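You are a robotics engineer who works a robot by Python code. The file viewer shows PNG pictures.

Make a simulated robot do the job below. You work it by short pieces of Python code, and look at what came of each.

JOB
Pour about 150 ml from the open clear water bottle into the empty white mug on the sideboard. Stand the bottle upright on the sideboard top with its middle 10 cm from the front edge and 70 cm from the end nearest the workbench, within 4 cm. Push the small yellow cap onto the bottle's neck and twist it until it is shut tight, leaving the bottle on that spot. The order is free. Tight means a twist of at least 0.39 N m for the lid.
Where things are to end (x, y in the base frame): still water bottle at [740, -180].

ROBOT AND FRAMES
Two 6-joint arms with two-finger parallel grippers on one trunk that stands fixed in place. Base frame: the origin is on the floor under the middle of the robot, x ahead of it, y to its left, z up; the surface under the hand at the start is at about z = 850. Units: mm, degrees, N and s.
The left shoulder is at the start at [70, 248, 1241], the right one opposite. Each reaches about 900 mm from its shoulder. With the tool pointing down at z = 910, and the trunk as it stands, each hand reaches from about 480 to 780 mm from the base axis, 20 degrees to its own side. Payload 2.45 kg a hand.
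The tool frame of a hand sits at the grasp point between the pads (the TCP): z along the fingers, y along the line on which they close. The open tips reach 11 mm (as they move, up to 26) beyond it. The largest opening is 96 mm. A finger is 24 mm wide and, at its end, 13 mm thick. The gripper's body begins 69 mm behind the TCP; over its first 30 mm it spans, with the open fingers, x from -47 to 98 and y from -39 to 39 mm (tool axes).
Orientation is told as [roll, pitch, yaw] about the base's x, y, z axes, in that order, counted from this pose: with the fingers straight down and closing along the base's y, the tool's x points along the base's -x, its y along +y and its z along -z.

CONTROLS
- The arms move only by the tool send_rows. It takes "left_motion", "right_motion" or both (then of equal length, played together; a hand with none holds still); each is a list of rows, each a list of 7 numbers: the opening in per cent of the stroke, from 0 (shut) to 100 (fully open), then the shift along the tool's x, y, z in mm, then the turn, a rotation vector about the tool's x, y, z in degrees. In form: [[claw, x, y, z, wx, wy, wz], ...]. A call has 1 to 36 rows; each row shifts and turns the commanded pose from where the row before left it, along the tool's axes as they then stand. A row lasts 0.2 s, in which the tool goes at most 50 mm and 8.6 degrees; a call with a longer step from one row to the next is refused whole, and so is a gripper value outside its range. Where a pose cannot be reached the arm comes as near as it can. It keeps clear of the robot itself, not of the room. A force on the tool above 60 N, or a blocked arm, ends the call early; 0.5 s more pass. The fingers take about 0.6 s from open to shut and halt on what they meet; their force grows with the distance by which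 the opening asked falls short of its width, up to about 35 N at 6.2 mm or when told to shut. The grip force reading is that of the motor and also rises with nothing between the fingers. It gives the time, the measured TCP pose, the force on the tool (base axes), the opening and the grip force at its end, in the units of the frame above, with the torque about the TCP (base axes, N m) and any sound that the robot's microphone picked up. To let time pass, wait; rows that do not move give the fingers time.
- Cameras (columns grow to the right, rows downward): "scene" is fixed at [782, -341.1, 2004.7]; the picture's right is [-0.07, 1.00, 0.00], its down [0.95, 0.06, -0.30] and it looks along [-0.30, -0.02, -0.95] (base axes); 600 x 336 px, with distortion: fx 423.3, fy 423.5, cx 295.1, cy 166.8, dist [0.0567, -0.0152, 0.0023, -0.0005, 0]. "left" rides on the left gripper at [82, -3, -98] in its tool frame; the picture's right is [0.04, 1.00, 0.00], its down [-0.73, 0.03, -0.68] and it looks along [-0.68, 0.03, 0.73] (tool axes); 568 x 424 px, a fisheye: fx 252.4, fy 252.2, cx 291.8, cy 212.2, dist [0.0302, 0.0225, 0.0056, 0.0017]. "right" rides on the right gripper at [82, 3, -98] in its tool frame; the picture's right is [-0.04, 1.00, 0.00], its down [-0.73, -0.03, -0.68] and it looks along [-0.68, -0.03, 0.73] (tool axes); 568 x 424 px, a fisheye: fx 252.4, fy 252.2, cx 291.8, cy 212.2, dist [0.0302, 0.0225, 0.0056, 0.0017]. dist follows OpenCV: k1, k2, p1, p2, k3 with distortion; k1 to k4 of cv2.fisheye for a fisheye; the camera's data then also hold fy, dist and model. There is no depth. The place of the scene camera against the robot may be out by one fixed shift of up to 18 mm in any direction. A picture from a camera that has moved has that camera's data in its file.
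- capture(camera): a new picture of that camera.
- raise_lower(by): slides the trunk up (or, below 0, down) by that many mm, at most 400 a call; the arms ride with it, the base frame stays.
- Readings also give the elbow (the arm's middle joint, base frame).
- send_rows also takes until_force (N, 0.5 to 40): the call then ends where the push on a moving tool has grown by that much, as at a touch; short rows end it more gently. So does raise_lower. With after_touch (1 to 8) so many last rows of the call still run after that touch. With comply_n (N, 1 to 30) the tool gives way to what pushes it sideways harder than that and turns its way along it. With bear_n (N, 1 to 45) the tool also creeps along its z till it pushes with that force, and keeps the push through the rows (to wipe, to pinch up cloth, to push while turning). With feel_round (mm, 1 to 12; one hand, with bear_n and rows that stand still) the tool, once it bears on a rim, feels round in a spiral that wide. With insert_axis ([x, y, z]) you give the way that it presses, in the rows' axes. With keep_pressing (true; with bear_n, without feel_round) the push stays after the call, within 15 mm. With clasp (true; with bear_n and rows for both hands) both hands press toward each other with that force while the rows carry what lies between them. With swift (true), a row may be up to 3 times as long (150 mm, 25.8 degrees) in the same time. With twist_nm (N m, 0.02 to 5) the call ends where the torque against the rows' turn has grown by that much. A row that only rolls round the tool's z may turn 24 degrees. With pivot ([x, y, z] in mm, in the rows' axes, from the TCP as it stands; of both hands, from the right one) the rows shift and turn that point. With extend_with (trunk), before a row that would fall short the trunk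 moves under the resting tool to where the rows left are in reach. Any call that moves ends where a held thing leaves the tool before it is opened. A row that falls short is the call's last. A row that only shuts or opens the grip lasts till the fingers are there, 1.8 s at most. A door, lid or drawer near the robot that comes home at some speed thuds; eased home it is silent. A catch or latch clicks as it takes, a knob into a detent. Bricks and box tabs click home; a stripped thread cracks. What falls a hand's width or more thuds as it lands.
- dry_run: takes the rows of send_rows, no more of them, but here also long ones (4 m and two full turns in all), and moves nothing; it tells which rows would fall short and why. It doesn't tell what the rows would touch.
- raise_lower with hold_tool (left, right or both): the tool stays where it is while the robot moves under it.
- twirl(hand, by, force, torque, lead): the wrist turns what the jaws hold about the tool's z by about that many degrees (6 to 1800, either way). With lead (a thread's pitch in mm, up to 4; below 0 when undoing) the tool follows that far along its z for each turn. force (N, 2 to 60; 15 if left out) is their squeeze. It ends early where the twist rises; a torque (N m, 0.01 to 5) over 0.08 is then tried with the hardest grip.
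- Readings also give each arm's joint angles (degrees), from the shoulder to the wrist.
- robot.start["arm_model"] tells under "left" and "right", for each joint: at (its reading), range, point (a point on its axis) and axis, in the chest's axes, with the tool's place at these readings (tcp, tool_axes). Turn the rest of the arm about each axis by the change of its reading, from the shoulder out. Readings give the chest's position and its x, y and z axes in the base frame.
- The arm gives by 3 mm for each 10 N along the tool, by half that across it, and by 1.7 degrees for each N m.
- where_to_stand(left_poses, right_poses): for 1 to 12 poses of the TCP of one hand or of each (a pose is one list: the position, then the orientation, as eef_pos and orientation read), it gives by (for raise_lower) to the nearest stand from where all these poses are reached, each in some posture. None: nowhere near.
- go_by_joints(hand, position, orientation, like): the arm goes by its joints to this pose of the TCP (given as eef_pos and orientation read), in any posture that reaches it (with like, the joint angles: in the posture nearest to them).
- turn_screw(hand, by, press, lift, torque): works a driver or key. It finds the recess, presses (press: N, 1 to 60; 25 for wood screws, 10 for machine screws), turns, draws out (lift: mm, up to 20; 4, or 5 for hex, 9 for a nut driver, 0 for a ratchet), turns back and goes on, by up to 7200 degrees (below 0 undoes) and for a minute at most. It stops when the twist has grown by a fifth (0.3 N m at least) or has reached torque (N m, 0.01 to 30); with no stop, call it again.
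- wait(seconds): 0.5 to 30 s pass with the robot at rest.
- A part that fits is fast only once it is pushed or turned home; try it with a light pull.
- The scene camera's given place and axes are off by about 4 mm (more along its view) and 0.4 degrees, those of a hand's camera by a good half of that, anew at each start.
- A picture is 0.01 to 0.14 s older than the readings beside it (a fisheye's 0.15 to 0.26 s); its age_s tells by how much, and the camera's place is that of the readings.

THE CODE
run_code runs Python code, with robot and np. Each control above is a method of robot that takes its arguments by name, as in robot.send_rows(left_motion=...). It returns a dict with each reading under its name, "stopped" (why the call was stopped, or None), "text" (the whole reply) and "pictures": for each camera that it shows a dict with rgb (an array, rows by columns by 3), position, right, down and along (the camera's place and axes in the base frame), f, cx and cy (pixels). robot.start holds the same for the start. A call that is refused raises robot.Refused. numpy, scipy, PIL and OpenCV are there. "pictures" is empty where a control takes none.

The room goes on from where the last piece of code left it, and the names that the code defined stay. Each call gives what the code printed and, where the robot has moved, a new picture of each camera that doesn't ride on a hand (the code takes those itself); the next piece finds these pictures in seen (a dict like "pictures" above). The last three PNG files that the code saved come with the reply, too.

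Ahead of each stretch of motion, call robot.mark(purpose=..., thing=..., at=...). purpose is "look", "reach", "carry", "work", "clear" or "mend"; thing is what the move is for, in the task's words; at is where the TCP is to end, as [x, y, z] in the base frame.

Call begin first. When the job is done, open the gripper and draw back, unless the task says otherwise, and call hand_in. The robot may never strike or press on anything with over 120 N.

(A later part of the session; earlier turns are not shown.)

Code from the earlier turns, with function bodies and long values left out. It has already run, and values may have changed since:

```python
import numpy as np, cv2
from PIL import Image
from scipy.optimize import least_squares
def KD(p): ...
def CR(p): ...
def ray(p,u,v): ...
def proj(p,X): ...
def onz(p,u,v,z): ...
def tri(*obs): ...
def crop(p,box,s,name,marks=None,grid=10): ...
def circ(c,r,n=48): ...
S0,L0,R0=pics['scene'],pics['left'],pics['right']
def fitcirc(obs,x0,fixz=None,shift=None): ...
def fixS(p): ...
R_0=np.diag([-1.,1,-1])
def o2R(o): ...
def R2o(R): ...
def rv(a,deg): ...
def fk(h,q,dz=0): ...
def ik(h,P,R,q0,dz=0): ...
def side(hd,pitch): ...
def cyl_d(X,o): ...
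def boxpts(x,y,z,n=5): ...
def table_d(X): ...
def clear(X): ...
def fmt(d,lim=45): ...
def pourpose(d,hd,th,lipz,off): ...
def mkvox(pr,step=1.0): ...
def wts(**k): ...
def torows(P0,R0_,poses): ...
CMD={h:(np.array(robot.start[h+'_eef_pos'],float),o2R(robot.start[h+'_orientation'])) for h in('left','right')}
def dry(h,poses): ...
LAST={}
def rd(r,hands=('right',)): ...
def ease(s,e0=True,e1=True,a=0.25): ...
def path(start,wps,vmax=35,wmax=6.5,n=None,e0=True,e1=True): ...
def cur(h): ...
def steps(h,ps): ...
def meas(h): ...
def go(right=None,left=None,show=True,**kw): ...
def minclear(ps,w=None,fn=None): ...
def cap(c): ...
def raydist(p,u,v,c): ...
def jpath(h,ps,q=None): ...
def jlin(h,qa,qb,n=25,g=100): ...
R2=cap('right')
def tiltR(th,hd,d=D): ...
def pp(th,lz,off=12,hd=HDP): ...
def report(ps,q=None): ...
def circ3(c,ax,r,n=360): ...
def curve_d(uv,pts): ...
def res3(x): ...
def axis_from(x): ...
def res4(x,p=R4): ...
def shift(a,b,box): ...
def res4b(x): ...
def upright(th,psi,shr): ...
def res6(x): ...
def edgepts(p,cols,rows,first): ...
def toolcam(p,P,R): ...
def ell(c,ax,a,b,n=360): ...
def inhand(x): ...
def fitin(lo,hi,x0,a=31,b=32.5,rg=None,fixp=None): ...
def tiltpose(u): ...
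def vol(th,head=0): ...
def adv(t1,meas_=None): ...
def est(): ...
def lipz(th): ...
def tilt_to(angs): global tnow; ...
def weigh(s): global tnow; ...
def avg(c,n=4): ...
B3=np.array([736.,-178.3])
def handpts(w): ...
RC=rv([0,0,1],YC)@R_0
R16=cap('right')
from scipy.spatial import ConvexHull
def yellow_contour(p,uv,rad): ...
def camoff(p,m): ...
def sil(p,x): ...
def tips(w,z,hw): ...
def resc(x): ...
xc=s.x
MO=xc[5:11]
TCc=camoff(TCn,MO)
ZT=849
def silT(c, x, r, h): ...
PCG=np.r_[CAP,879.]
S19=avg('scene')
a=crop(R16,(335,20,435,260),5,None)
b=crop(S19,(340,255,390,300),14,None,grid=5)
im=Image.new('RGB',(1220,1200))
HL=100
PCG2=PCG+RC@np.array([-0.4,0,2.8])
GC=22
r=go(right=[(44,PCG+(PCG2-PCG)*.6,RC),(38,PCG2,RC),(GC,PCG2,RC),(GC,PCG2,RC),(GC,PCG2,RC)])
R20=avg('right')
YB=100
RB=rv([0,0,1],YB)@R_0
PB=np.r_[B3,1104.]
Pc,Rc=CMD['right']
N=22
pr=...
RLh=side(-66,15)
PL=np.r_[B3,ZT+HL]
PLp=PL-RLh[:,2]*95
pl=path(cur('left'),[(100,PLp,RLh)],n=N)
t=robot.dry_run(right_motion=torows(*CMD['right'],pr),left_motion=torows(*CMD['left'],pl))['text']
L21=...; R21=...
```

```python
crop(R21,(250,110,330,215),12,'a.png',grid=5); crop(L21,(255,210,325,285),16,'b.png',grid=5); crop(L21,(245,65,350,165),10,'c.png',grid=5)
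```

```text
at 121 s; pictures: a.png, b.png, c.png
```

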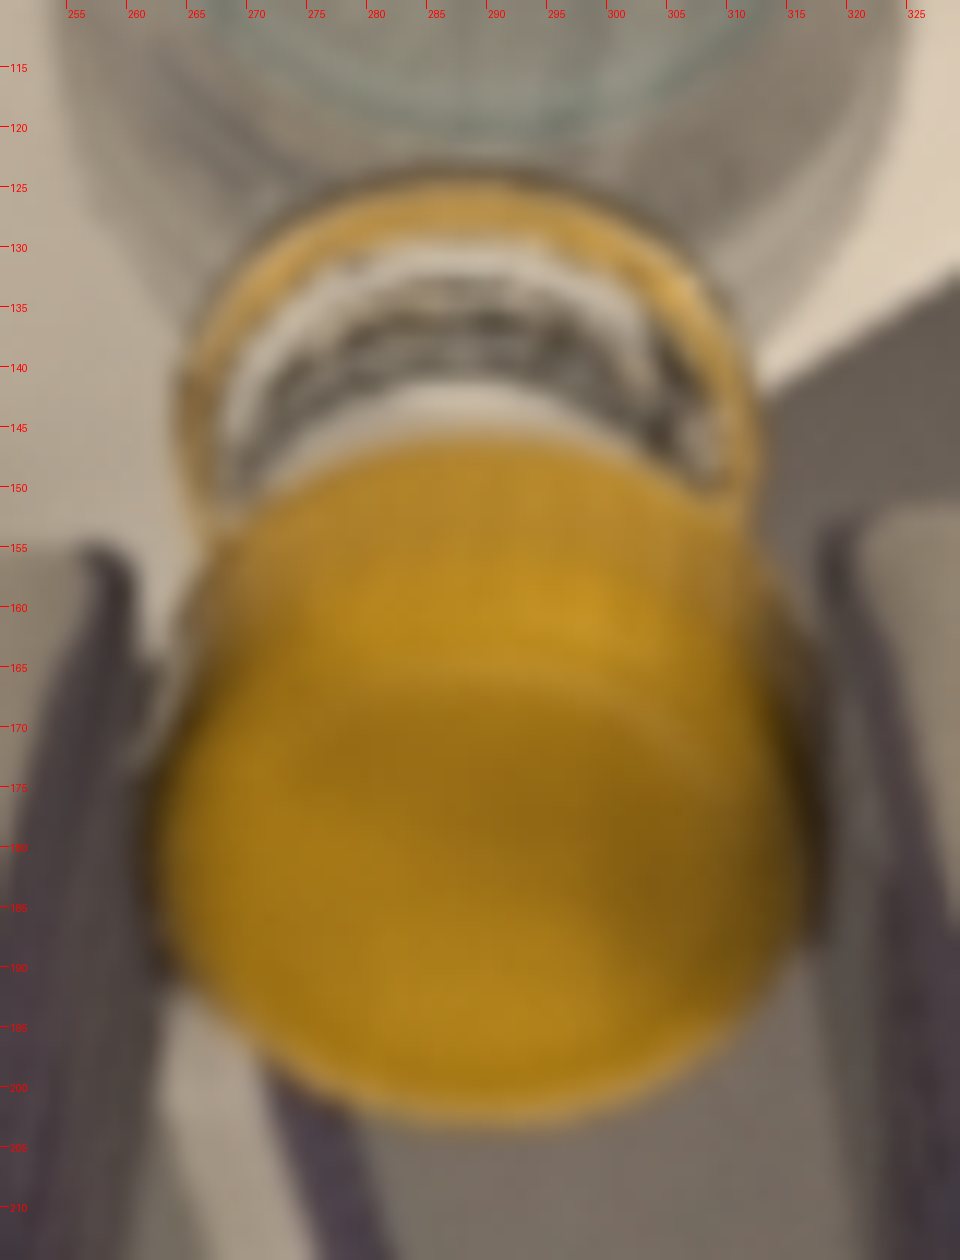

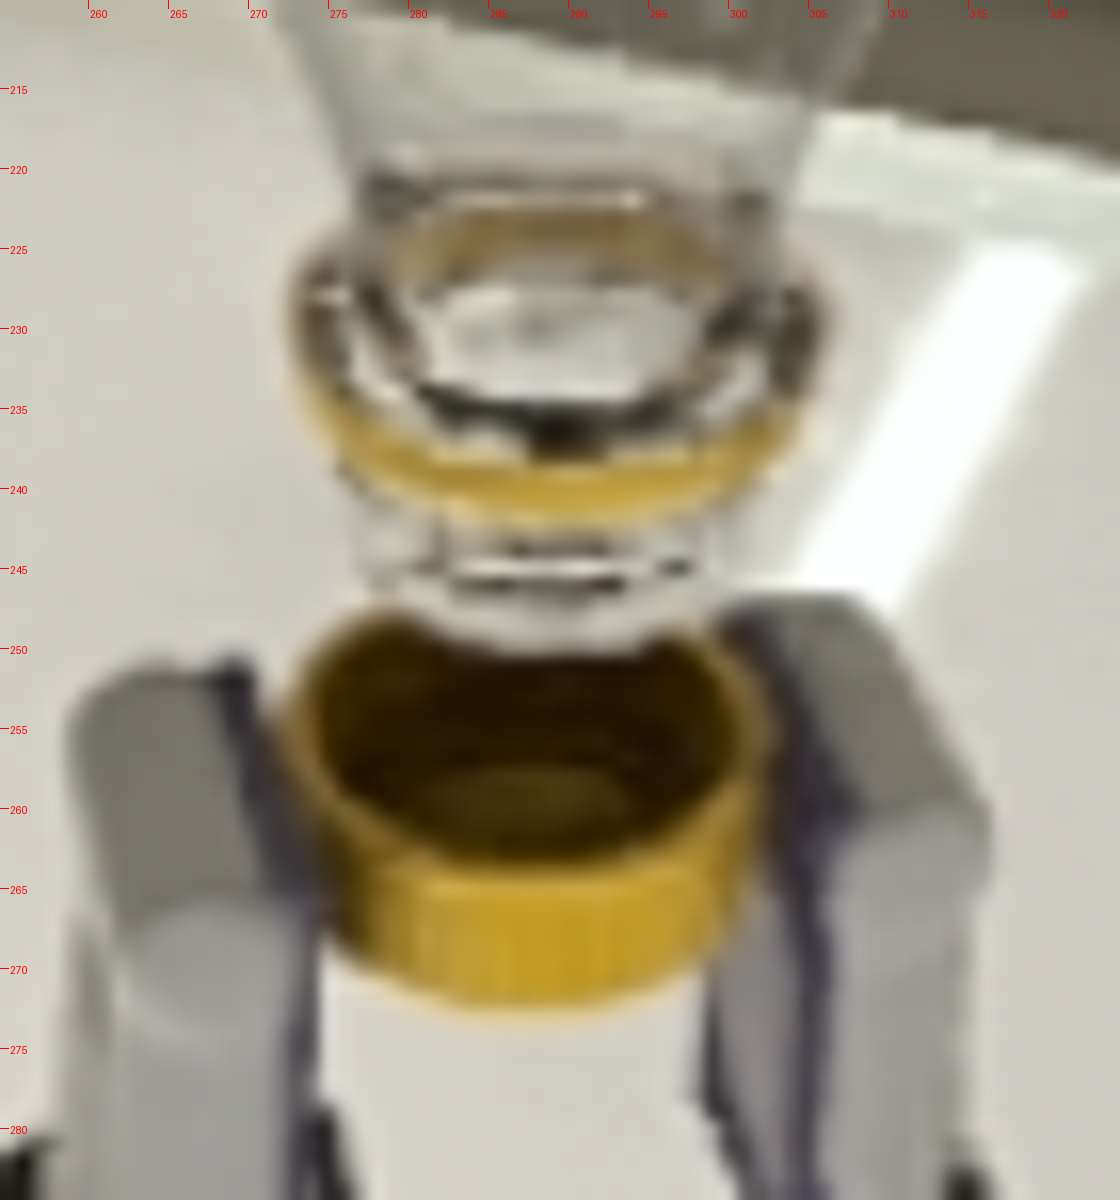

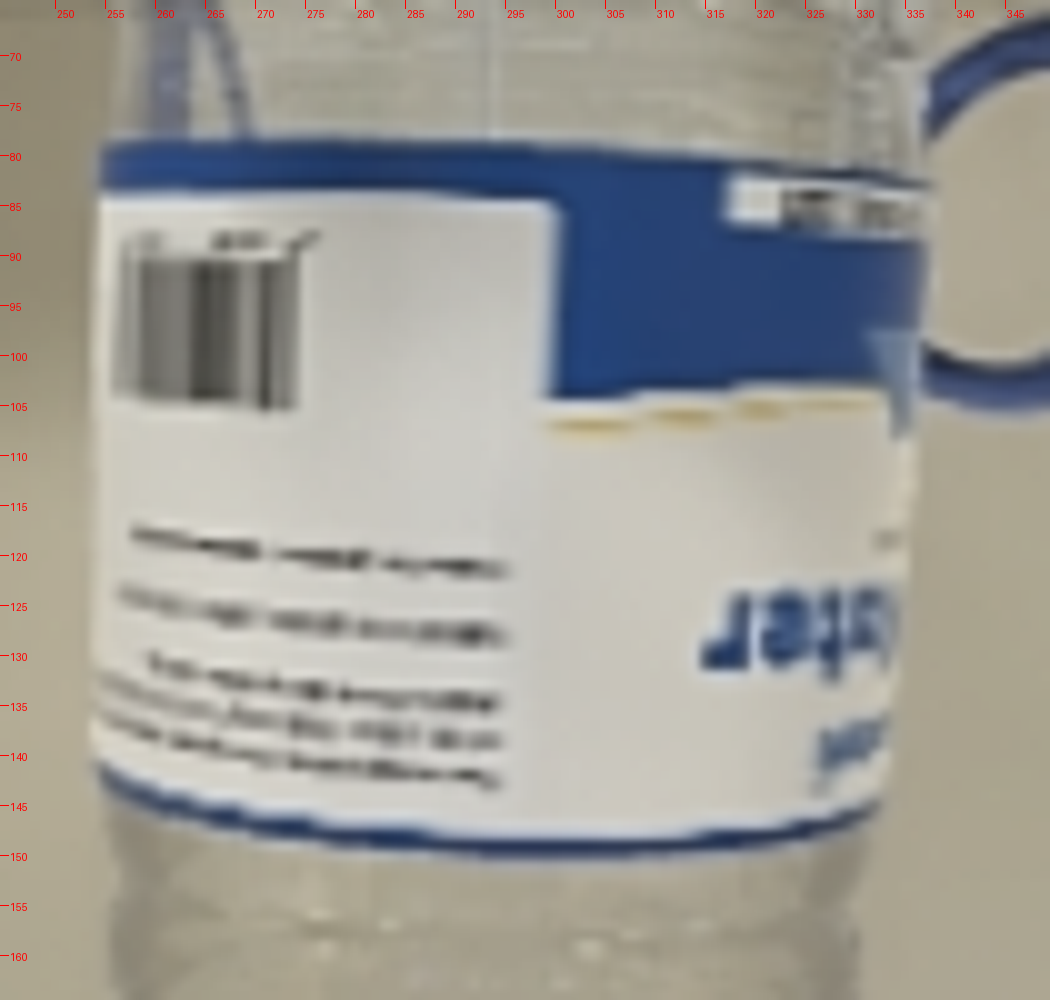

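```python
A=lambda l:np.array(l,float)
ringR=A([(288.5,124.2),(280,125.3),(272,129.7),(266.5,136),(263.7,144),(264.7,151),(297,125.6),(304,129.5),(310,136.5),(313,146),(312.3,152)])
capR=A([(289,145.7),(280,146.8),(272,151),(298,147),(306,150.8),(262,180),(264,189),(270,196),(279,201.3),(290,203.3),(301,201.2),(310,195.8),(316,188.5),(317.8,180)])
ringL=A([(272.4,229),(273.3,234.5),(277,239),(282,241.5),(289,242.5),(296,241.3),(301.5,239),(305,235),(306.3,229.5)])
capL=A([(272,255),(274,250.5),(278,247.3),(303,255),(275,267.5),(281,271.5),(288,272.8),(295,271.3),(300,268),(302.3,262)])
capLb=A([(287.5,265.3),(280,263.8),(295,263.8)]); mouthL=A([(289,250.4),(282,249),(296,249.3)])
labLo=A([(255,79.2),(275,78.2),(295,78.8),(315,80),(335,82.5)]); labHi=A([(255,143.7),(265,147),(280,149.2),(300,150.4),(320,149.4),(331,147)])
labS=A([(254.4,82),(253.6,105),(253.6,130),(337.3,90),(335.7,115),(333.7,138)])
cR=camoff(R21,MO)
def resn(x):
    cL=camoff(L21,x[10:16]); rg=x[:5]; cp=x[5:10]
    r=curve_d(sil(cR,rg),ringR)+curve_d(sil(cR,cp),capR)+curve_d(sil(cL,rg),ringL)+curve_d(sil(cL,cp),capL)+curve_d(proj(cL,circ(cp[:3],cp[4],72)),capLb)
    r+=curve_d(proj(cL,circ([rg[0],rg[1],x[16]],12.5,72)),mouthL)
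    r+=curve_d(proj(cL,circ([rg[0],rg[1],x[17]],x[19],180)),labLo)+curve_d(proj(cL,circ([rg[0],rg[1],x[18]],x[19],180)),labHi)+curve_d(sil(cL,[rg[0],rg[1],x[17],x[18]-x[17],x[19]]),labS)
    r=[v/.45 for v in r]
    return r+list(x[10:13]/3)+list(x[13:16]/.3)+[(cp[2]-1076.5)/1.2,(rg[3]-3.5)/.7,(cp[4]-15.3)/.3,(x[17]-911)/2,(x[18]-961)/2]
s=least_squares(resn,[736,-179,1047,3.5,16,736,-179,1076,11.5,15.3,0,0,0,0,0,0,1061,911,961,31.5]); xn=s.x
print('ring',xn[:5],'cap',xn[5:10],'Lmount',xn[10:16],'mouth z, label',xn[16:],np.std(s.fun))
cov=np.linalg.inv(s.jac.T@s.jac); g=np.zeros((2,20)); g[0,0]=g[1,1]=1; g[0,5]=g[1,6]=-1
print('ring-cap',g@xn,np.sqrt(np.diag(g@cov@g.T)))
cL=camoff(L21,xn[10:16]); print('Lcam shift',cL['position']-L21['position'])
print('tool-frame cams',toolcam(R21,*CMD['right'])['position'],toolcam(L21,*CMD['left'])['position'])
# bottle as the uncorrected left camera sees it
def resl(x): return curve_d(proj(L21,circ([x[0],x[1],x[2]],31.8,180)),labLo)+curve_d(proj(L21,circ([x[0],x[1],x[3]],31.8,180)),labHi)+curve_d(sil(L21,[x[0],x[1],x[2],x[3]-x[2],31.8]),labS)
print(least_squares(resl,[736,-179,911,961]).x)
```

```text
ring [ 736.76 -179.25 1046.41    3.01   15.98] cap [ 735.43 -179.49 1075.96   10.47   15.53] Lmount [-0.08 -6.13  3.52 -0.22 -0.06  0.09] mouth z, label [1061.24  910.95  961.28   32.27] 1.0071148750713368
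ring-cap [1.33 0.24] [0.17 0.49]
Lcam shift [ 2.27 -5.53 -3.79]
tool-frame cams [ 83.59   4.48 -97.5 ] [  79.66   -4.58 -100.29]
[ 733.27 -171.01  913.99  963.72]
at 121 s; pictures: none, as the robot has not moved
```

```python
a=crop(L21,(170,160,225,225),11,None,grid=5); b=crop(L21,(360,160,415,225),11,None,grid=5)
c=crop(R2,(170,160,225,225),11,None,grid=5); d=crop(R2,(360,160,415,225),11,None,grid=5)
im=Image.new('RGB',(1220,1440)); im.paste(a,(0,0)); im.paste(b,(610,0)); im.paste(c,(0,720)); im.paste(d,(610,720)); im.save('a.png')
```

```text
at 121 s; pictures: a.png
```

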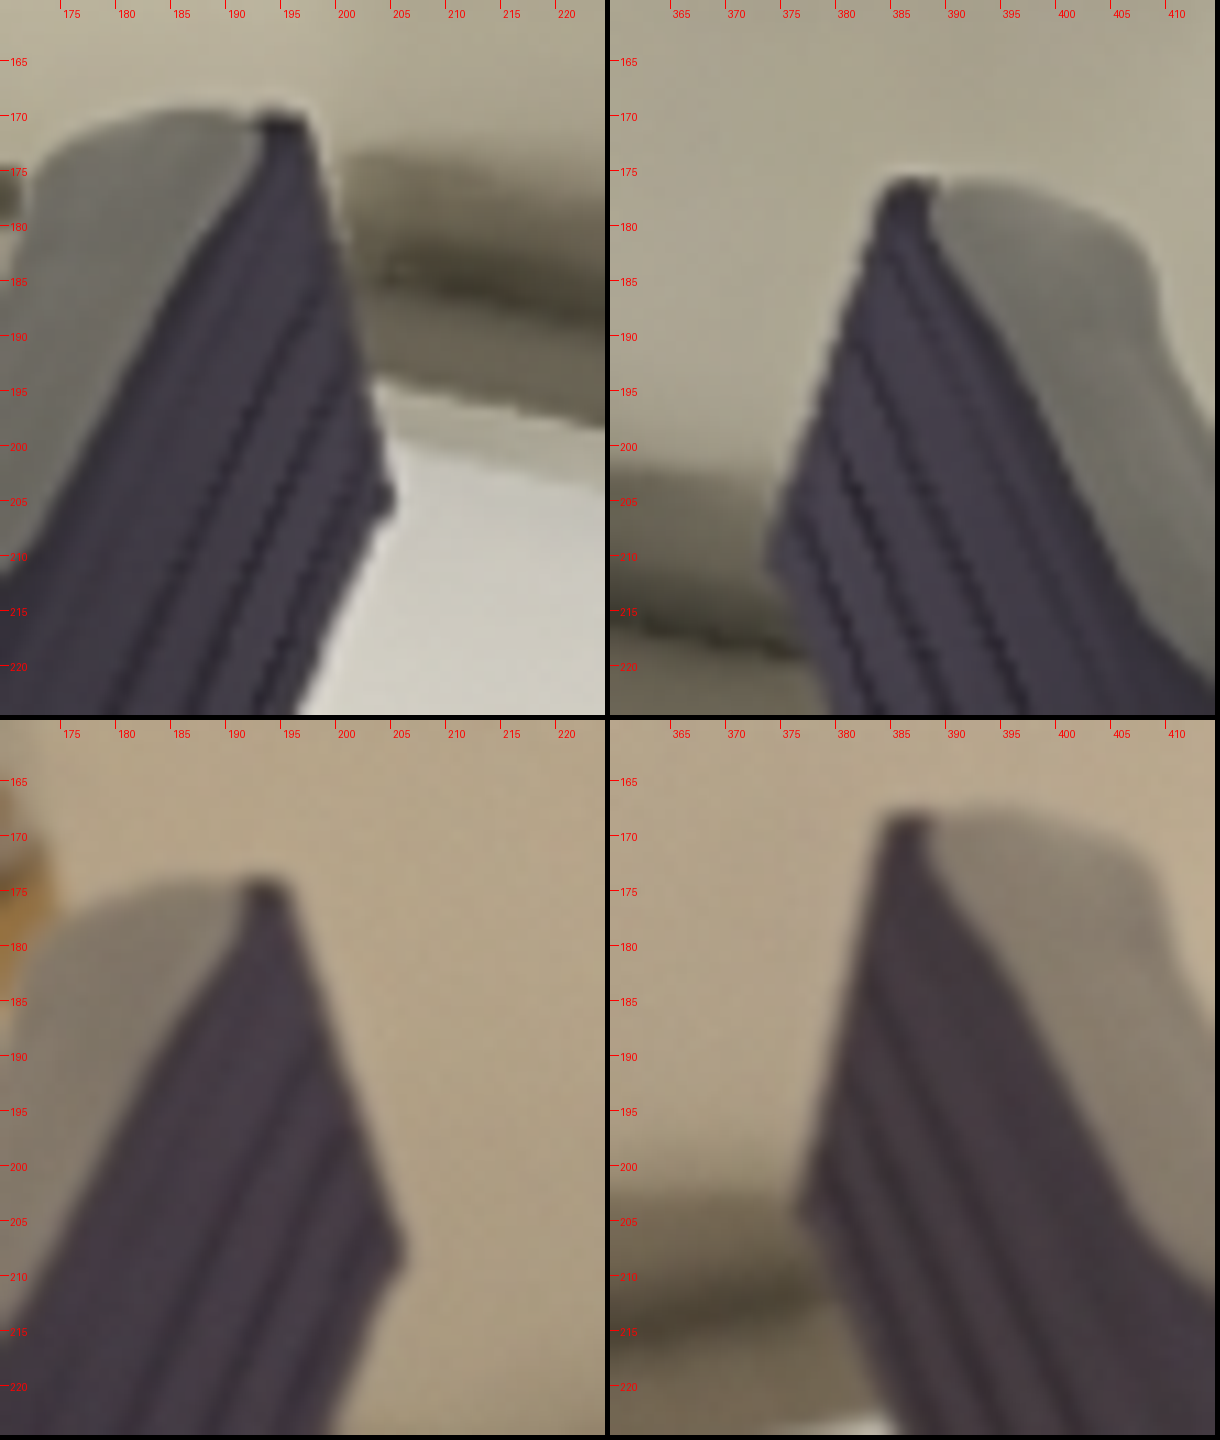

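```python
tl=toolcam(L0,np.array(robot.start['left_eef_pos']),o2R(robot.start['left_orientation'])); TLn=dict(tl); TLn['position']=np.array([82.,-3,-98])
FL=A([(197.4,169.5),(205.8,205.3),(384.3,175.7),(373.5,210.3)])
s=least_squares(lambda m:list((proj(camoff(TLn,m),tips(95.8,xc[12],xc[13]))-FL).ravel()/.6)+list((m[:3]-[0,0,4])/2)+list(m[3:]/.25),np.zeros(6)); ML=s.x; TLc=camoff(TLn,ML); print(ML,TLc['position'])
def Lworld(P,R):
    q=dict(TLc); q['position']=P+R@TLc['position']
    for k in('right','down','along'): q[k]=R@TLc[k]
    return q
Pl,Rl=CMD['left']
for nm,(P_,R_) in (('cmd',(Pl,Rl)),('meas',meas('left'))):
  for rr_ in (31.8,32.5):
    q=Lworld(P_,R_)
    x=least_squares(lambda x:curve_d(proj(q,circ([x[0],x[1],x[2]],rr_,180)),labLo)+curve_d(proj(q,circ([x[0],x[1],x[3]],rr_,180)),labHi)+curve_d(sil(q,[x[0],x[1],x[2],x[3]-x[2],rr_]),labS),[736,-179,911,961]).x; print(nm,rr_,x)
```

```text
[ 0.24 -1.25  4.09  0.1  -0.    0.01] [ 80.16  -2.68 -94.15]
cmd 31.8 [ 737.33 -175.69  911.48  961.3 ]
cmd 32.5 [ 739.23 -179.7   911.28  962.2 ]
meas 31.8 [ 735.82 -175.71  911.49  961.3 ]
meas 32.5 [ 737.73 -179.72  911.29  962.19]
at 121 s; pictures: none, as the robot has not moved
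```

```python
PL=np.array([737.3,-178.3,ZT+HL])
pl=path(cur('left'),[(100,PL+(PLp-PL)*.35,RLh),(78,PL,RLh)],vmax=22)
t=dry('left',pl); print(t)
if t=='every row is in reach':
    robot.mark(purpose='reach',thing='open clear water bottle (to steady it)',at=[float(v) for v in PL])
    go(left=pl)
    L22=avg('left'); crop(L22,(150,90,430,330),5,'a.png')
```

```text
every row is in reach
t=123.6 stopped=None chest=[6.7, 0.2, 1240.2]
 left: P=[737.2, -178.3, 950.1] o=[-0.3, -74.9, -65.6] F=[-0.9, 1.4, -0.1] T=[-0.01, 0.02, -0.03] w=74.7 gf=0.1 q=[86.4, -22.3, 0.0, 37.6, 110.8, -44.9, -133.9]
   cmd [ 737.3 -178.3  949. ] [  0. -75. -66.] ["left joints allow a turn about the tool's z of: [40.0, -300.0]"]
at 124 s; pictures: scene, a.png
```

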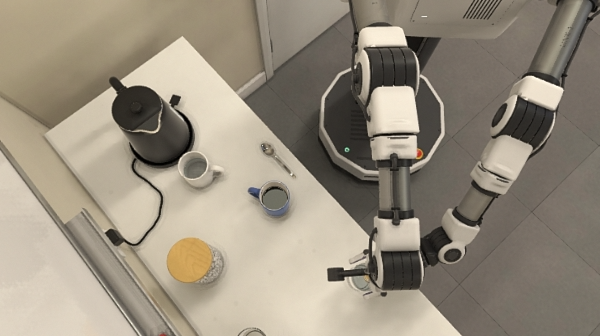

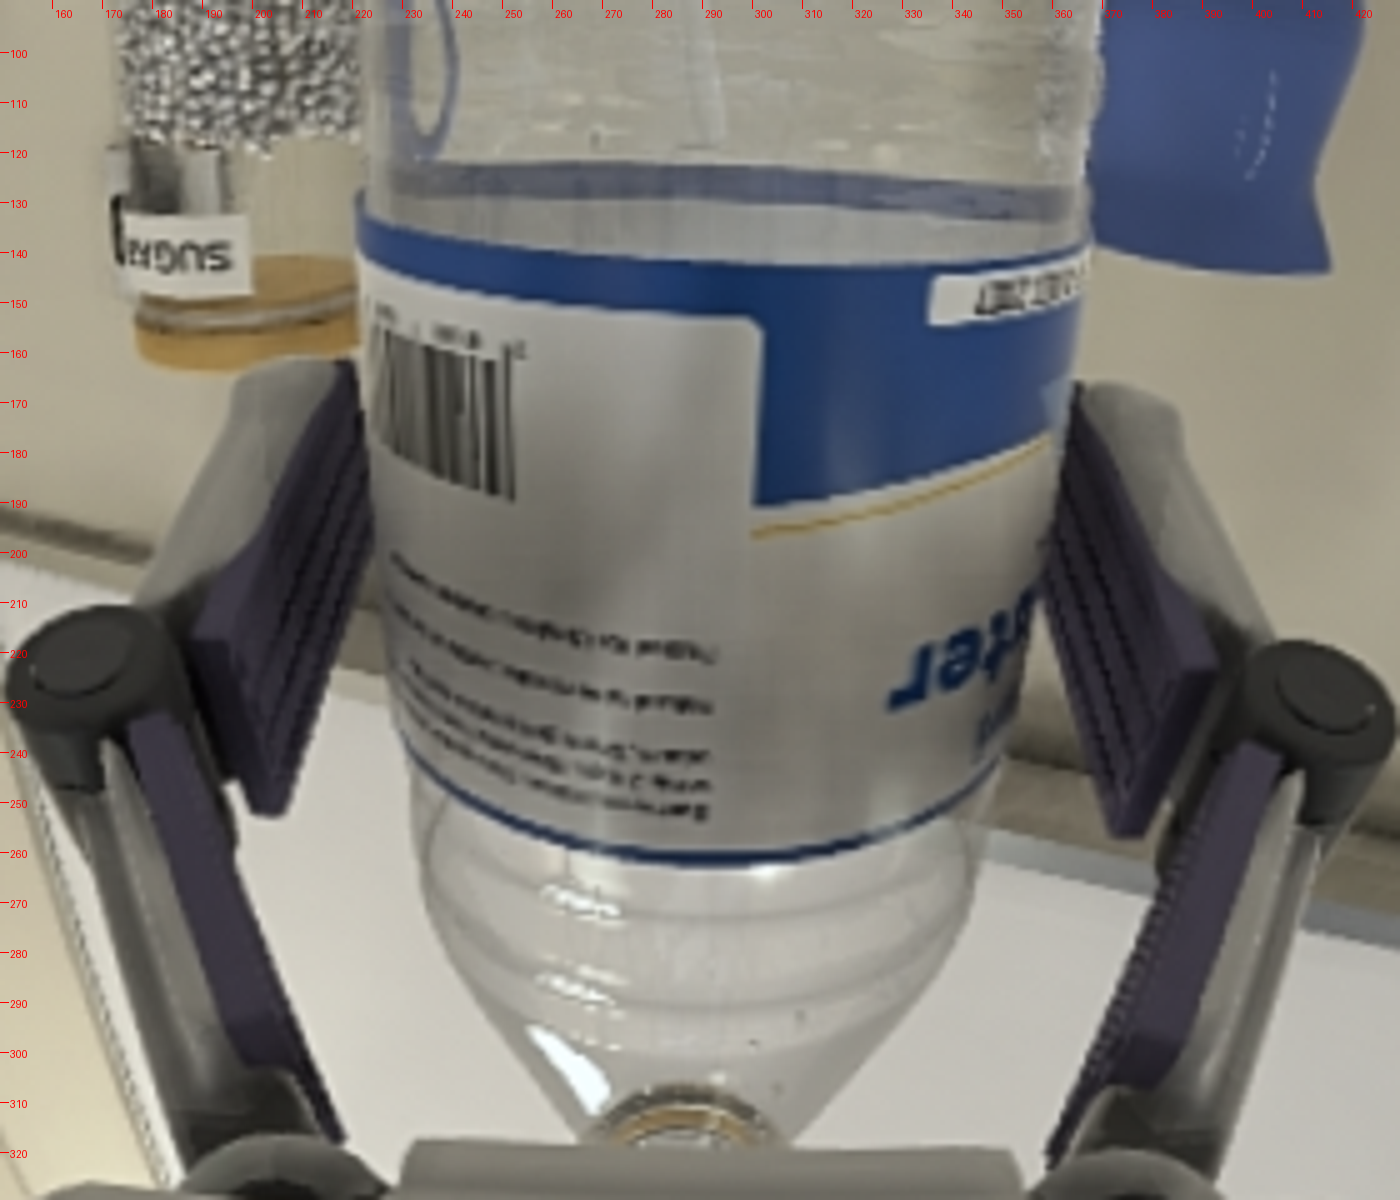

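```python
GL=52.5
r=go(left=[(68,PL,RLh),(62,PL,RLh),(GL,PL,RLh),(GL,PL,RLh)]); print(r.get('left_mean force'))
rd(r,('right',))
R23=avg('right'); L23=avg('left')
print('ring shift px',shift(R21,R23,(262,120,316,143)),'cap shift',shift(R21,R23,(258,160,322,210)))
print(R23['position']-R21['position'])
crop(R23,(250,110,330,215),12,'a.png',grid=5); crop(L23,(150,90,430,330),4,'b.png')
```

```text
t=125.1 stopped=None chest=[6.5, 0.4, 1240.2]
 left: P=[736.9, -177.4, 950.9] o=[-0.3, -75.0, -65.4] F=[0.7, 0.3, 2.5] T=[-0.08, -0.01, -0.01] w=58.4 gf=34.1 q=[86.6, -22.3, 0.0, 37.9, 111.1, -45.1, -134.1]
   cmd [ 737.3 -178.3  949. ] [ -0. -75. -66.] ["left joints allow a turn about the tool's z of: [40.0, -300.0]"]
[0.66, 0.37, 1.47]
t=125.1 stopped=None chest=[6.5, 0.4, 1240.2]
 right: P=[735.9, -179.5, 1103.2] o=[-0.2, -0.2, 100.0] F=[0.6, -0.5, 0.4] T=[0.01, 0.01, 0.0] w=31.6 gf=33.8 q=[114.7, -6.3, 0.0, 40.0, 2.8, -74.1, -95.0]
   cmd [ 736.  -178.3 1104. ] [  0.   0. 100.] ["left joints allow a turn about the tool's z of: [40.0, -300.0]"]
ring shift px (array([ 1.71, -2.5 ], dtype=float32), 0.7231776147052358) cap shift (array([-0.21, -1.23], dtype=float32), 0.7496846300432302)
[ 0.3 -0.2 -0.3]
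at 125 s; pictures: scene, a.png, b.png
```

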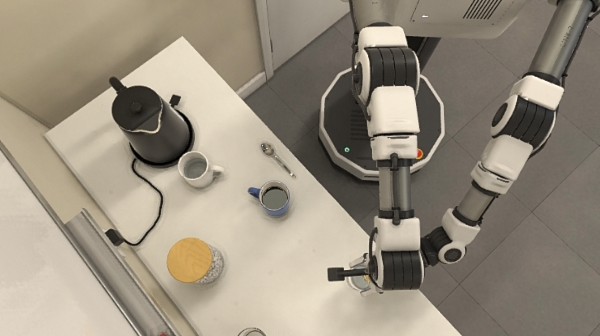

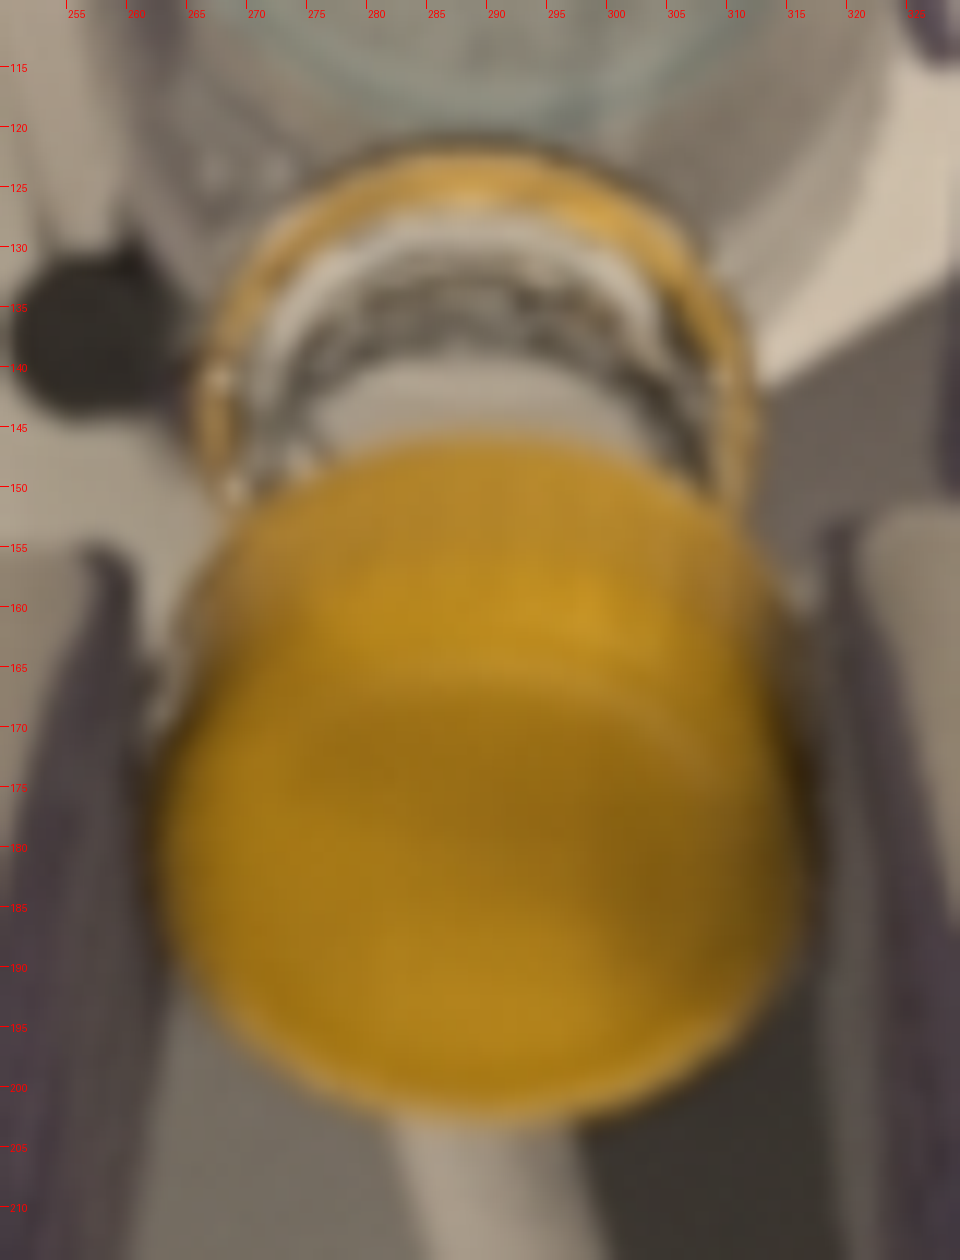

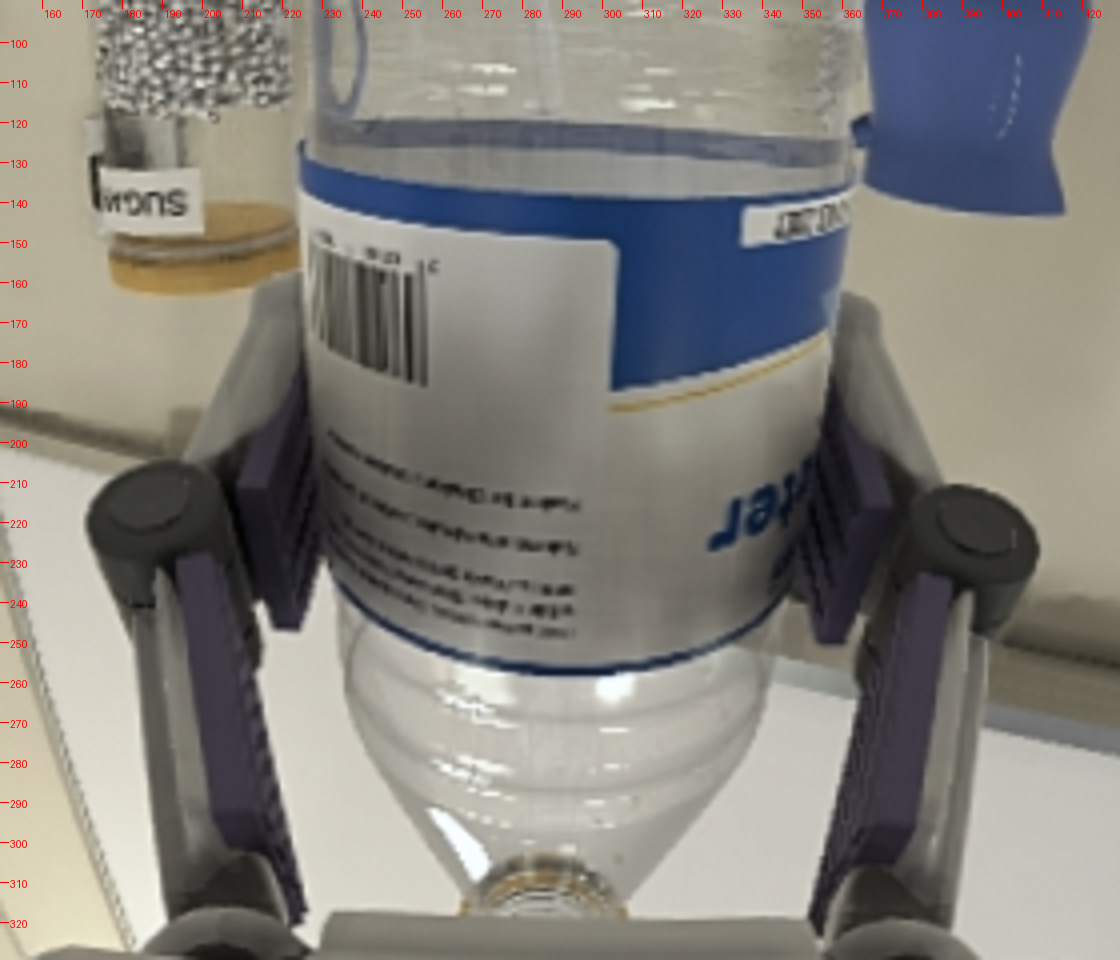

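```python
ringR2=A([(288.5,121.7),(281,123),(273.5,127.7),(268.3,134.5),(265.6,143),(266.7,150),(297,123),(304,127),(309.8,134),(312.6,144),(311.8,151)])
cR2=camoff(R23,MO); ey=RLh[:,1]
def sil2(p,x,k):
    X=np.vstack([circ([0,0,x[2]],x[4],72),circ([0,0,x[2]+x[3]],x[4],72)]); X=X-np.outer(X@ey,ey)*k+[x[0],x[1],0]
    uv=proj(p,X); return uv[ConvexHull(uv).vertices]
s=least_squares(lambda y:curve_d(sil2(cR2,[y[0],y[1],xn[2],xn[3],xn[4]],y[2]),ringR2),[736,-180,.04]); print(s.x,np.std(s.fun)); rg2=s.x[:2]
s=least_squares(lambda y:curve_d(sil(cR2,[y[0],y[1],xn[7]-0.3,xn[8],xn[9]]),capR),[736,-180]); print(s.x,np.std(s.fun)); cp2=s.x
print('neck-cap',rg2-cp2)
# cap in the tool frame
s=least_squares(lambda x:curve_d(silT(TCc,x,xn[9],xn[8]),capR),[0,0,17]); print('cap in tool',s.x,np.std(s.fun))
s=least_squares(lambda x:curve_d(silT(TCc,x,xn[9],xn[8]),capR)+[(x[2]+xn[8]-27.2)*2],[0,0,17]); print('cap in tool, foot at 27.2',s.x,np.std(s.fun))
```

```text
[ 736.64 -181.21    0.05] 0.2118493422955647
[ 735.64 -179.75] 0.5025723506272789
neck-cap [ 1.   -1.47]
cap in tool [-0.05 -0.38 17.49] 0.49252286734880657
cap in tool, foot at 27.2 [ 0.36 -0.35 16.86] 0.49034947688242564
at 125 s; pictures: none, as the robot has not moved
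```

```python
Pc,Rc=CMD['right']; PN=Pc+[1.0,-1.4,0]
robot.mark(purpose='work',thing='push the small yellow cap onto the neck',at=[float(PN[0]),float(PN[1]),1083.])
ps=[(GC,Pc+[.5,-.7,-3],Rc),(GC,PN+[0,0,-7],Rc),(GC,PN+[0,0,-10.5],Rc)]+[(GC,PN+[0,0,-10.5-1.3*i],Rc) for i in range(1,13)]
r=go(right=ps,until_force=4)
r=robot.wait(seconds=1); rd(r,('right','left')); print(r['right_mean force'],r['left_mean force'])
R24=avg('right'); L24=avg('left'); crop(R24,(240,110,340,215),10,'a.png',grid=5); crop(L24,(220,250,360,330),8,'b.png')
```

```text
t=127.4 stopped=stopped in row 9 (right hand): the force on the tool changed by as much as was asked; the commanded pose now lies on the row's line, as far along as the tool got chest=[6.0, 0.5, 1240.1]
 right: P=[738.0, -181.3, 1089.9] o=[-0.3, -0.2, 100.0] F=[0.1, 0.4, -0.2] T=[-0.01, 0.01, 0.01] w=31.6 gf=34.1 q=[113.3, -6.1, 0.0, 40.0, 2.6, -72.8, -95.2]
   cmd [ 738.  -181.3 1089.9] [ -0.3  -0.2 100. ] ["right joints allow a turn about the tool's z of: [260.0, -70.0]", "stopped in row 9 (right hand): the force on the tool changed by as much as was asked; the commanded pose now lies on the row's line, as far along as the tool got"]
t=128.4 stopped=None chest=[6.0, 0.5, 1240.2]
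 right: P=[738.0, -181.2, 1090.0] o=[-0.3, -0.1, 100.0] F=[-0.5, 0.1, -0.6] T=[0.0, 0.0, 0.01] w=31.6 gf=34.0 q=[113.4, -6.1, 0.0, 40.1, 2.6, -72.8, -95.2]
   cmd [ 738.  -181.3 1089.9] [ -0.3  -0.2 100. ]
 left: P=[737.1, -177.5, 950.9] o=[-0.7, -74.8, -65.3] F=[-0.5, 0.4, 4.6] T=[-0.08, 0.06, 0.01] w=58.4 gf=33.3 q=[86.4, -22.2, 0.0, 37.3, 110.4, -44.9, -133.4]
   cmd [ 737.3 -178.3  949. ] [ -0. -75. -66.] 
[0.14, 0.11, -0.38] [-0.5, 0.74, 3.81]
at 128 s; pictures: scene, a.png, b.png
```

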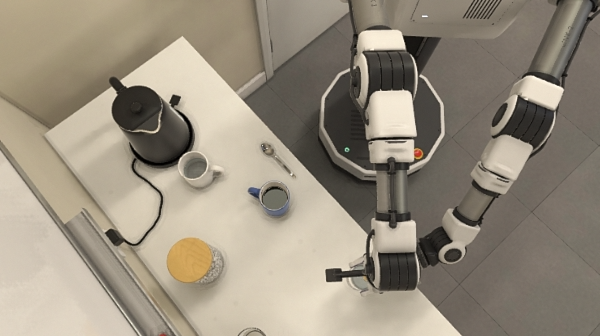

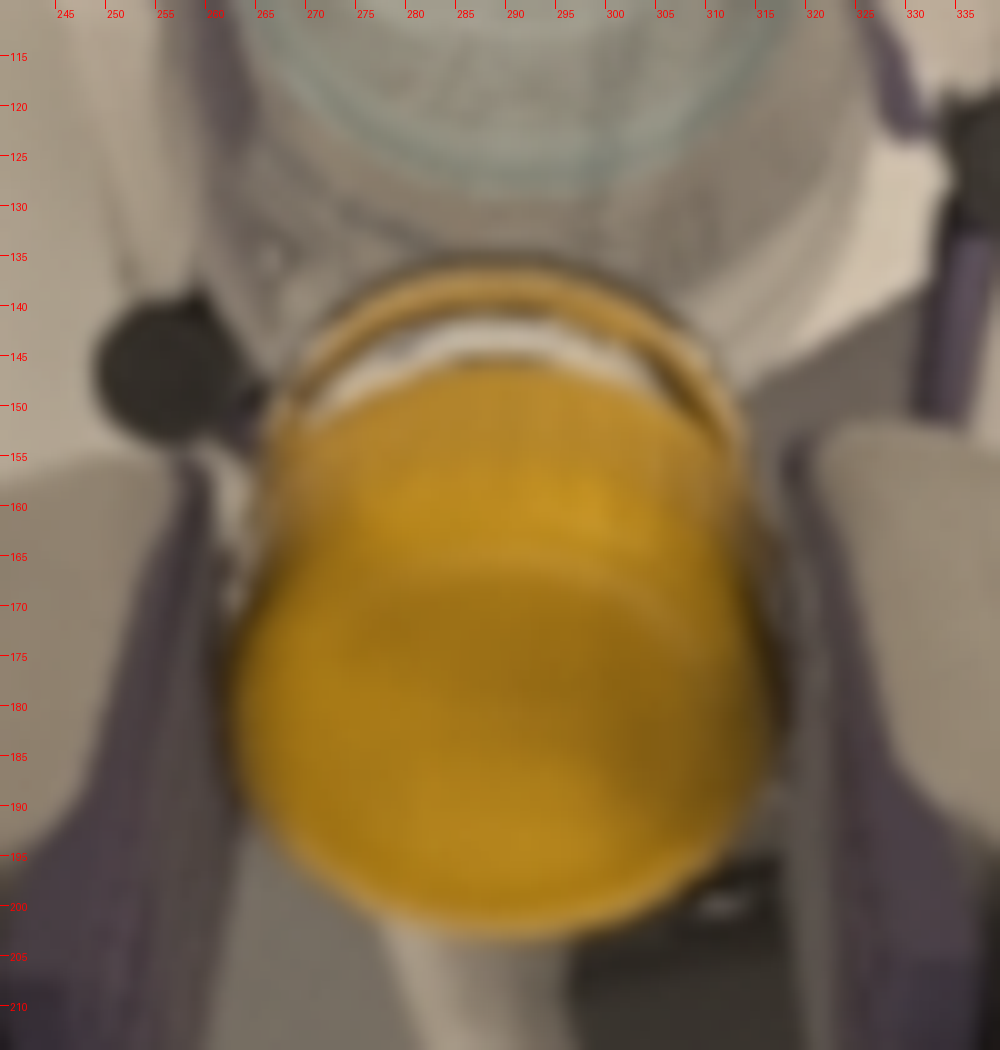

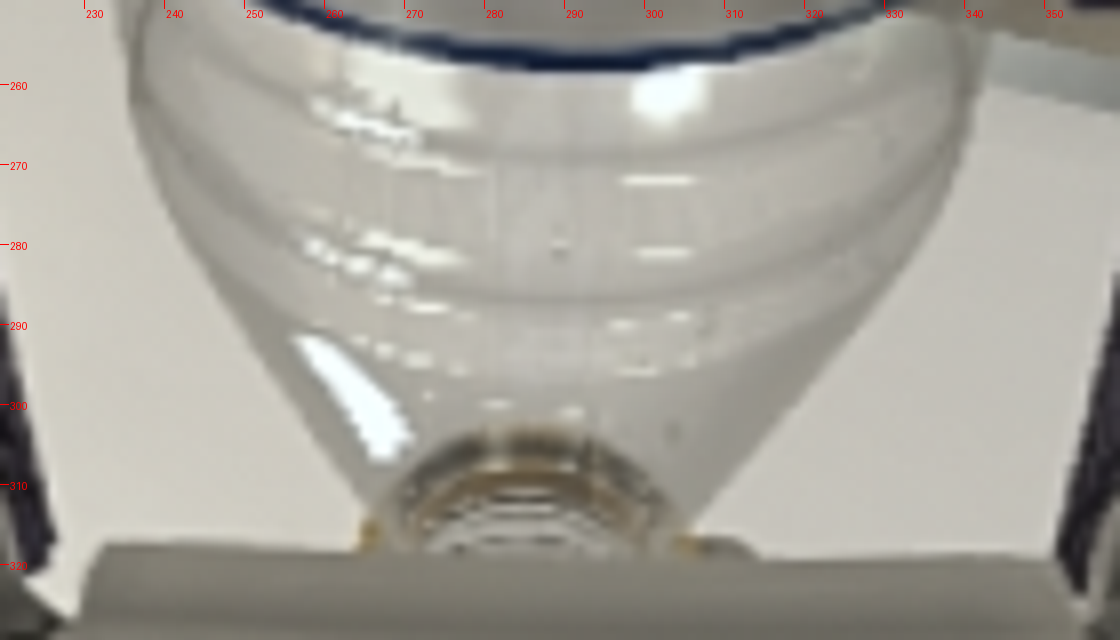

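```python
ringR3=A([(289.5,136),(282,137),(275,140.5),(269.5,146),(266.7,151),(297,137),(304,140),(310,145.3),(313.8,152)])
cR3=camoff(R24,MO); dz=(R24['position']-R21['position']); print('cam moved',dz)
s=least_squares(lambda y:curve_d(sil2(cR3,[y[0],y[1],xn[2],xn[3],xn[4]],0.05),ringR3),[736,-180]); print(s.x,np.std(s.fun)); rg3=s.x
s=least_squares(lambda y:curve_d(sil(cR3,[y[0],y[1],xn[7]+dz[2],xn[8],xn[9]]),capR),[736,-180]); print(s.x,np.std(s.fun),'cap foot z',xn[7]+dz[2]); print('neck-cap',rg3-s.x)
print('bottle shift in left cam',shift(L23,L24,(230,130,355,262)))
```

```text
cam moved [  0.5  -2.7 -15.9]
[ 735.5  -181.37] 0.07899782524377454
[ 735.76 -182.34] 0.5010579279192439 cap foot z 1060.0575823746562
neck-cap [-0.25  0.96]
bottle shift in left cam (array([ 0.02, -0.16], dtype=float32), 0.9964930965155604)
at 128 s; pictures: none, as the robot has not moved
```

```python
r=robot.send_rows(right_motion=[[GC,0,0,0,0,0,0]]*3,bear_n=12,feel_round=3)
LAST.update({k:v for k,v in r.items() if k not in('pictures','text')}); CMD['right']=meas('right'); rd(r,('right','left')); print(r.get('right_mean force'),r.get('left_mean force'))
R25=avg('right'); L25=avg('left'); crop(R25,(240,110,340,215),10,'a.png',grid=5); crop(L25,(220,250,360,330),8,'b.png'); print(R25['position']-R21['position'])
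```

```text
t=135.1 stopped=stopped in row 3 (right hand): it sank and bears again, or is held from two sides; the commanded pose is now the measured one chest=[5.8, 0.3, 1240.0]
 right: P=[737.2, -177.6, 1082.3] o=[0.1, 0.1, 100.1] F=[0.3, 0.1, 2.3] T=[0.03, 0.01, 0.02] w=31.6 gf=34.1 q=[112.4, -6.4, 0.0, 39.3, 2.4, -72.9, -94.8]
   cmd [ 737.2 -177.6 1082.3] [  0.1   0.1 100.1]
 left: P=[737.5, -177.9, 951.4] o=[0.1, -74.4, -66.0] F=[-0.2, 1.1, 3.0] T=[0.04, 0.04, 0.01] w=58.4 gf=32.9 q=[86.5, -22.2, 0.0, 37.3, 109.9, -44.5, -133.1]
   cmd [ 737.3 -178.3  949. ] [ -0. -75. -66.] ["right joints allow a turn about the tool's z of: [260.0, -70.0]", 'the right tool went since the first touch: [0.9, 2.3, -6.4]', 'stopped in row 3 (right hand): it sank and bears again, or is held from two sides; the commanded pose is now the measured one']
[-0.42, -0.62, 7.74] [0.72, 0.56, 1.38]
[  3.6   1.6 -20.6]
at 135 s; pictures: scene, a.png, b.png
```

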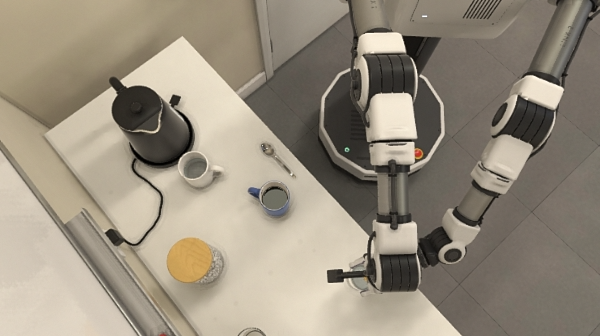

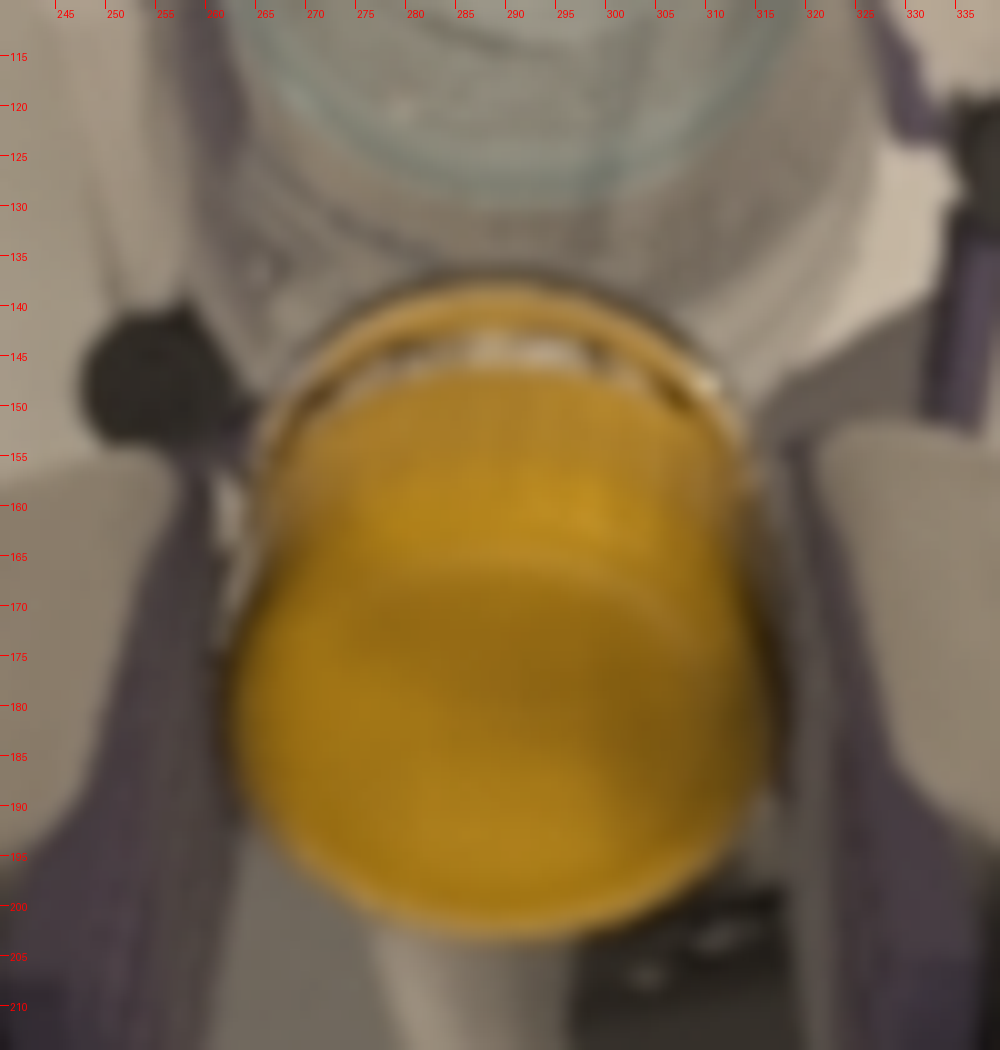

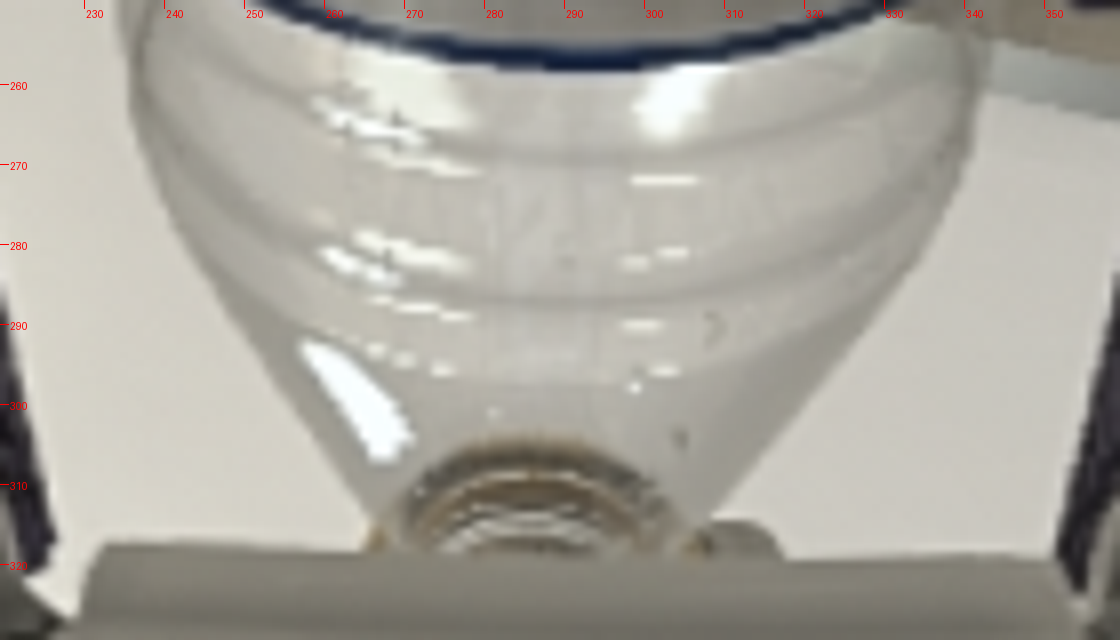

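```python
def upd(r):
    LAST.update({k:v for k,v in r.items() if k not in('pictures','text')}); CMD['right']=meas('right'); rd(r,('right','left')); print(r.get('right_mean force'),r.get('left_mean force'))
robot.mark(purpose='work',thing='twist the small yellow cap shut',at=[737.,-178.,1080.])
rows=[[GC,0,0,0,0,0,a] for a in [6,12]+[17]*13+[12,7]]
print(robot.dry_run(right_motion=rows)['text'])
r=robot.send_rows(right_motion=rows,bear_n=7,twist_nm=0.25); upd(r)
R26=avg('right'); L26=avg('left'); crop(R26,(240,110,340,215),10,'a.png',grid=5); crop(L26,(150,90,430,330),4,'b.png'); print('bottle shift in left cam',shift(L23,L26,(230,130,355,262)))
```

```text
every row is in reach
t=139.1 stopped=stopped in row 17 (right hand): the torque grew by the amount asked; the commanded pose is now the measured one chest=[5.9, 0.4, 1240.1]
 right: P=[737.5, -179.0, 1079.7] o=[0.2, -0.1, -153.5] F=[2.8, -1.9, -0.8] T=[0.0, -0.1, -0.35] w=31.6 gf=34.0 q=[112.3, -6.5, 0.0, 39.6, 2.2, -72.4, 158.8]
   cmd [ 737.5 -179.  1079.7] [   0.2   -0.1 -153.5]
 left: P=[737.2, -176.7, 952.0] o=[0.2, -74.6, -66.0] F=[-3.5, 1.1, 4.2] T=[-0.06, -0.11, 0.38] w=58.4 gf=33.5 q=[86.3, -22.2, 0.0, 36.9, 110.0, -44.5, -133.1]
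   cmd [ 737.3 -178.3  949. ] [ -0. -75. -66.] ["right joints allow a turn about the tool's z of: [10.0, -330.0]", 'stopped in row 17 (right hand): the torque grew by the amount asked; the commanded pose is now the measured one']
None None
bottle shift in left cam (array([-0.16, -0.52], dtype=float32), 0.9719598290469157)
at 139 s; pictures: scene, a.png, b.png
```

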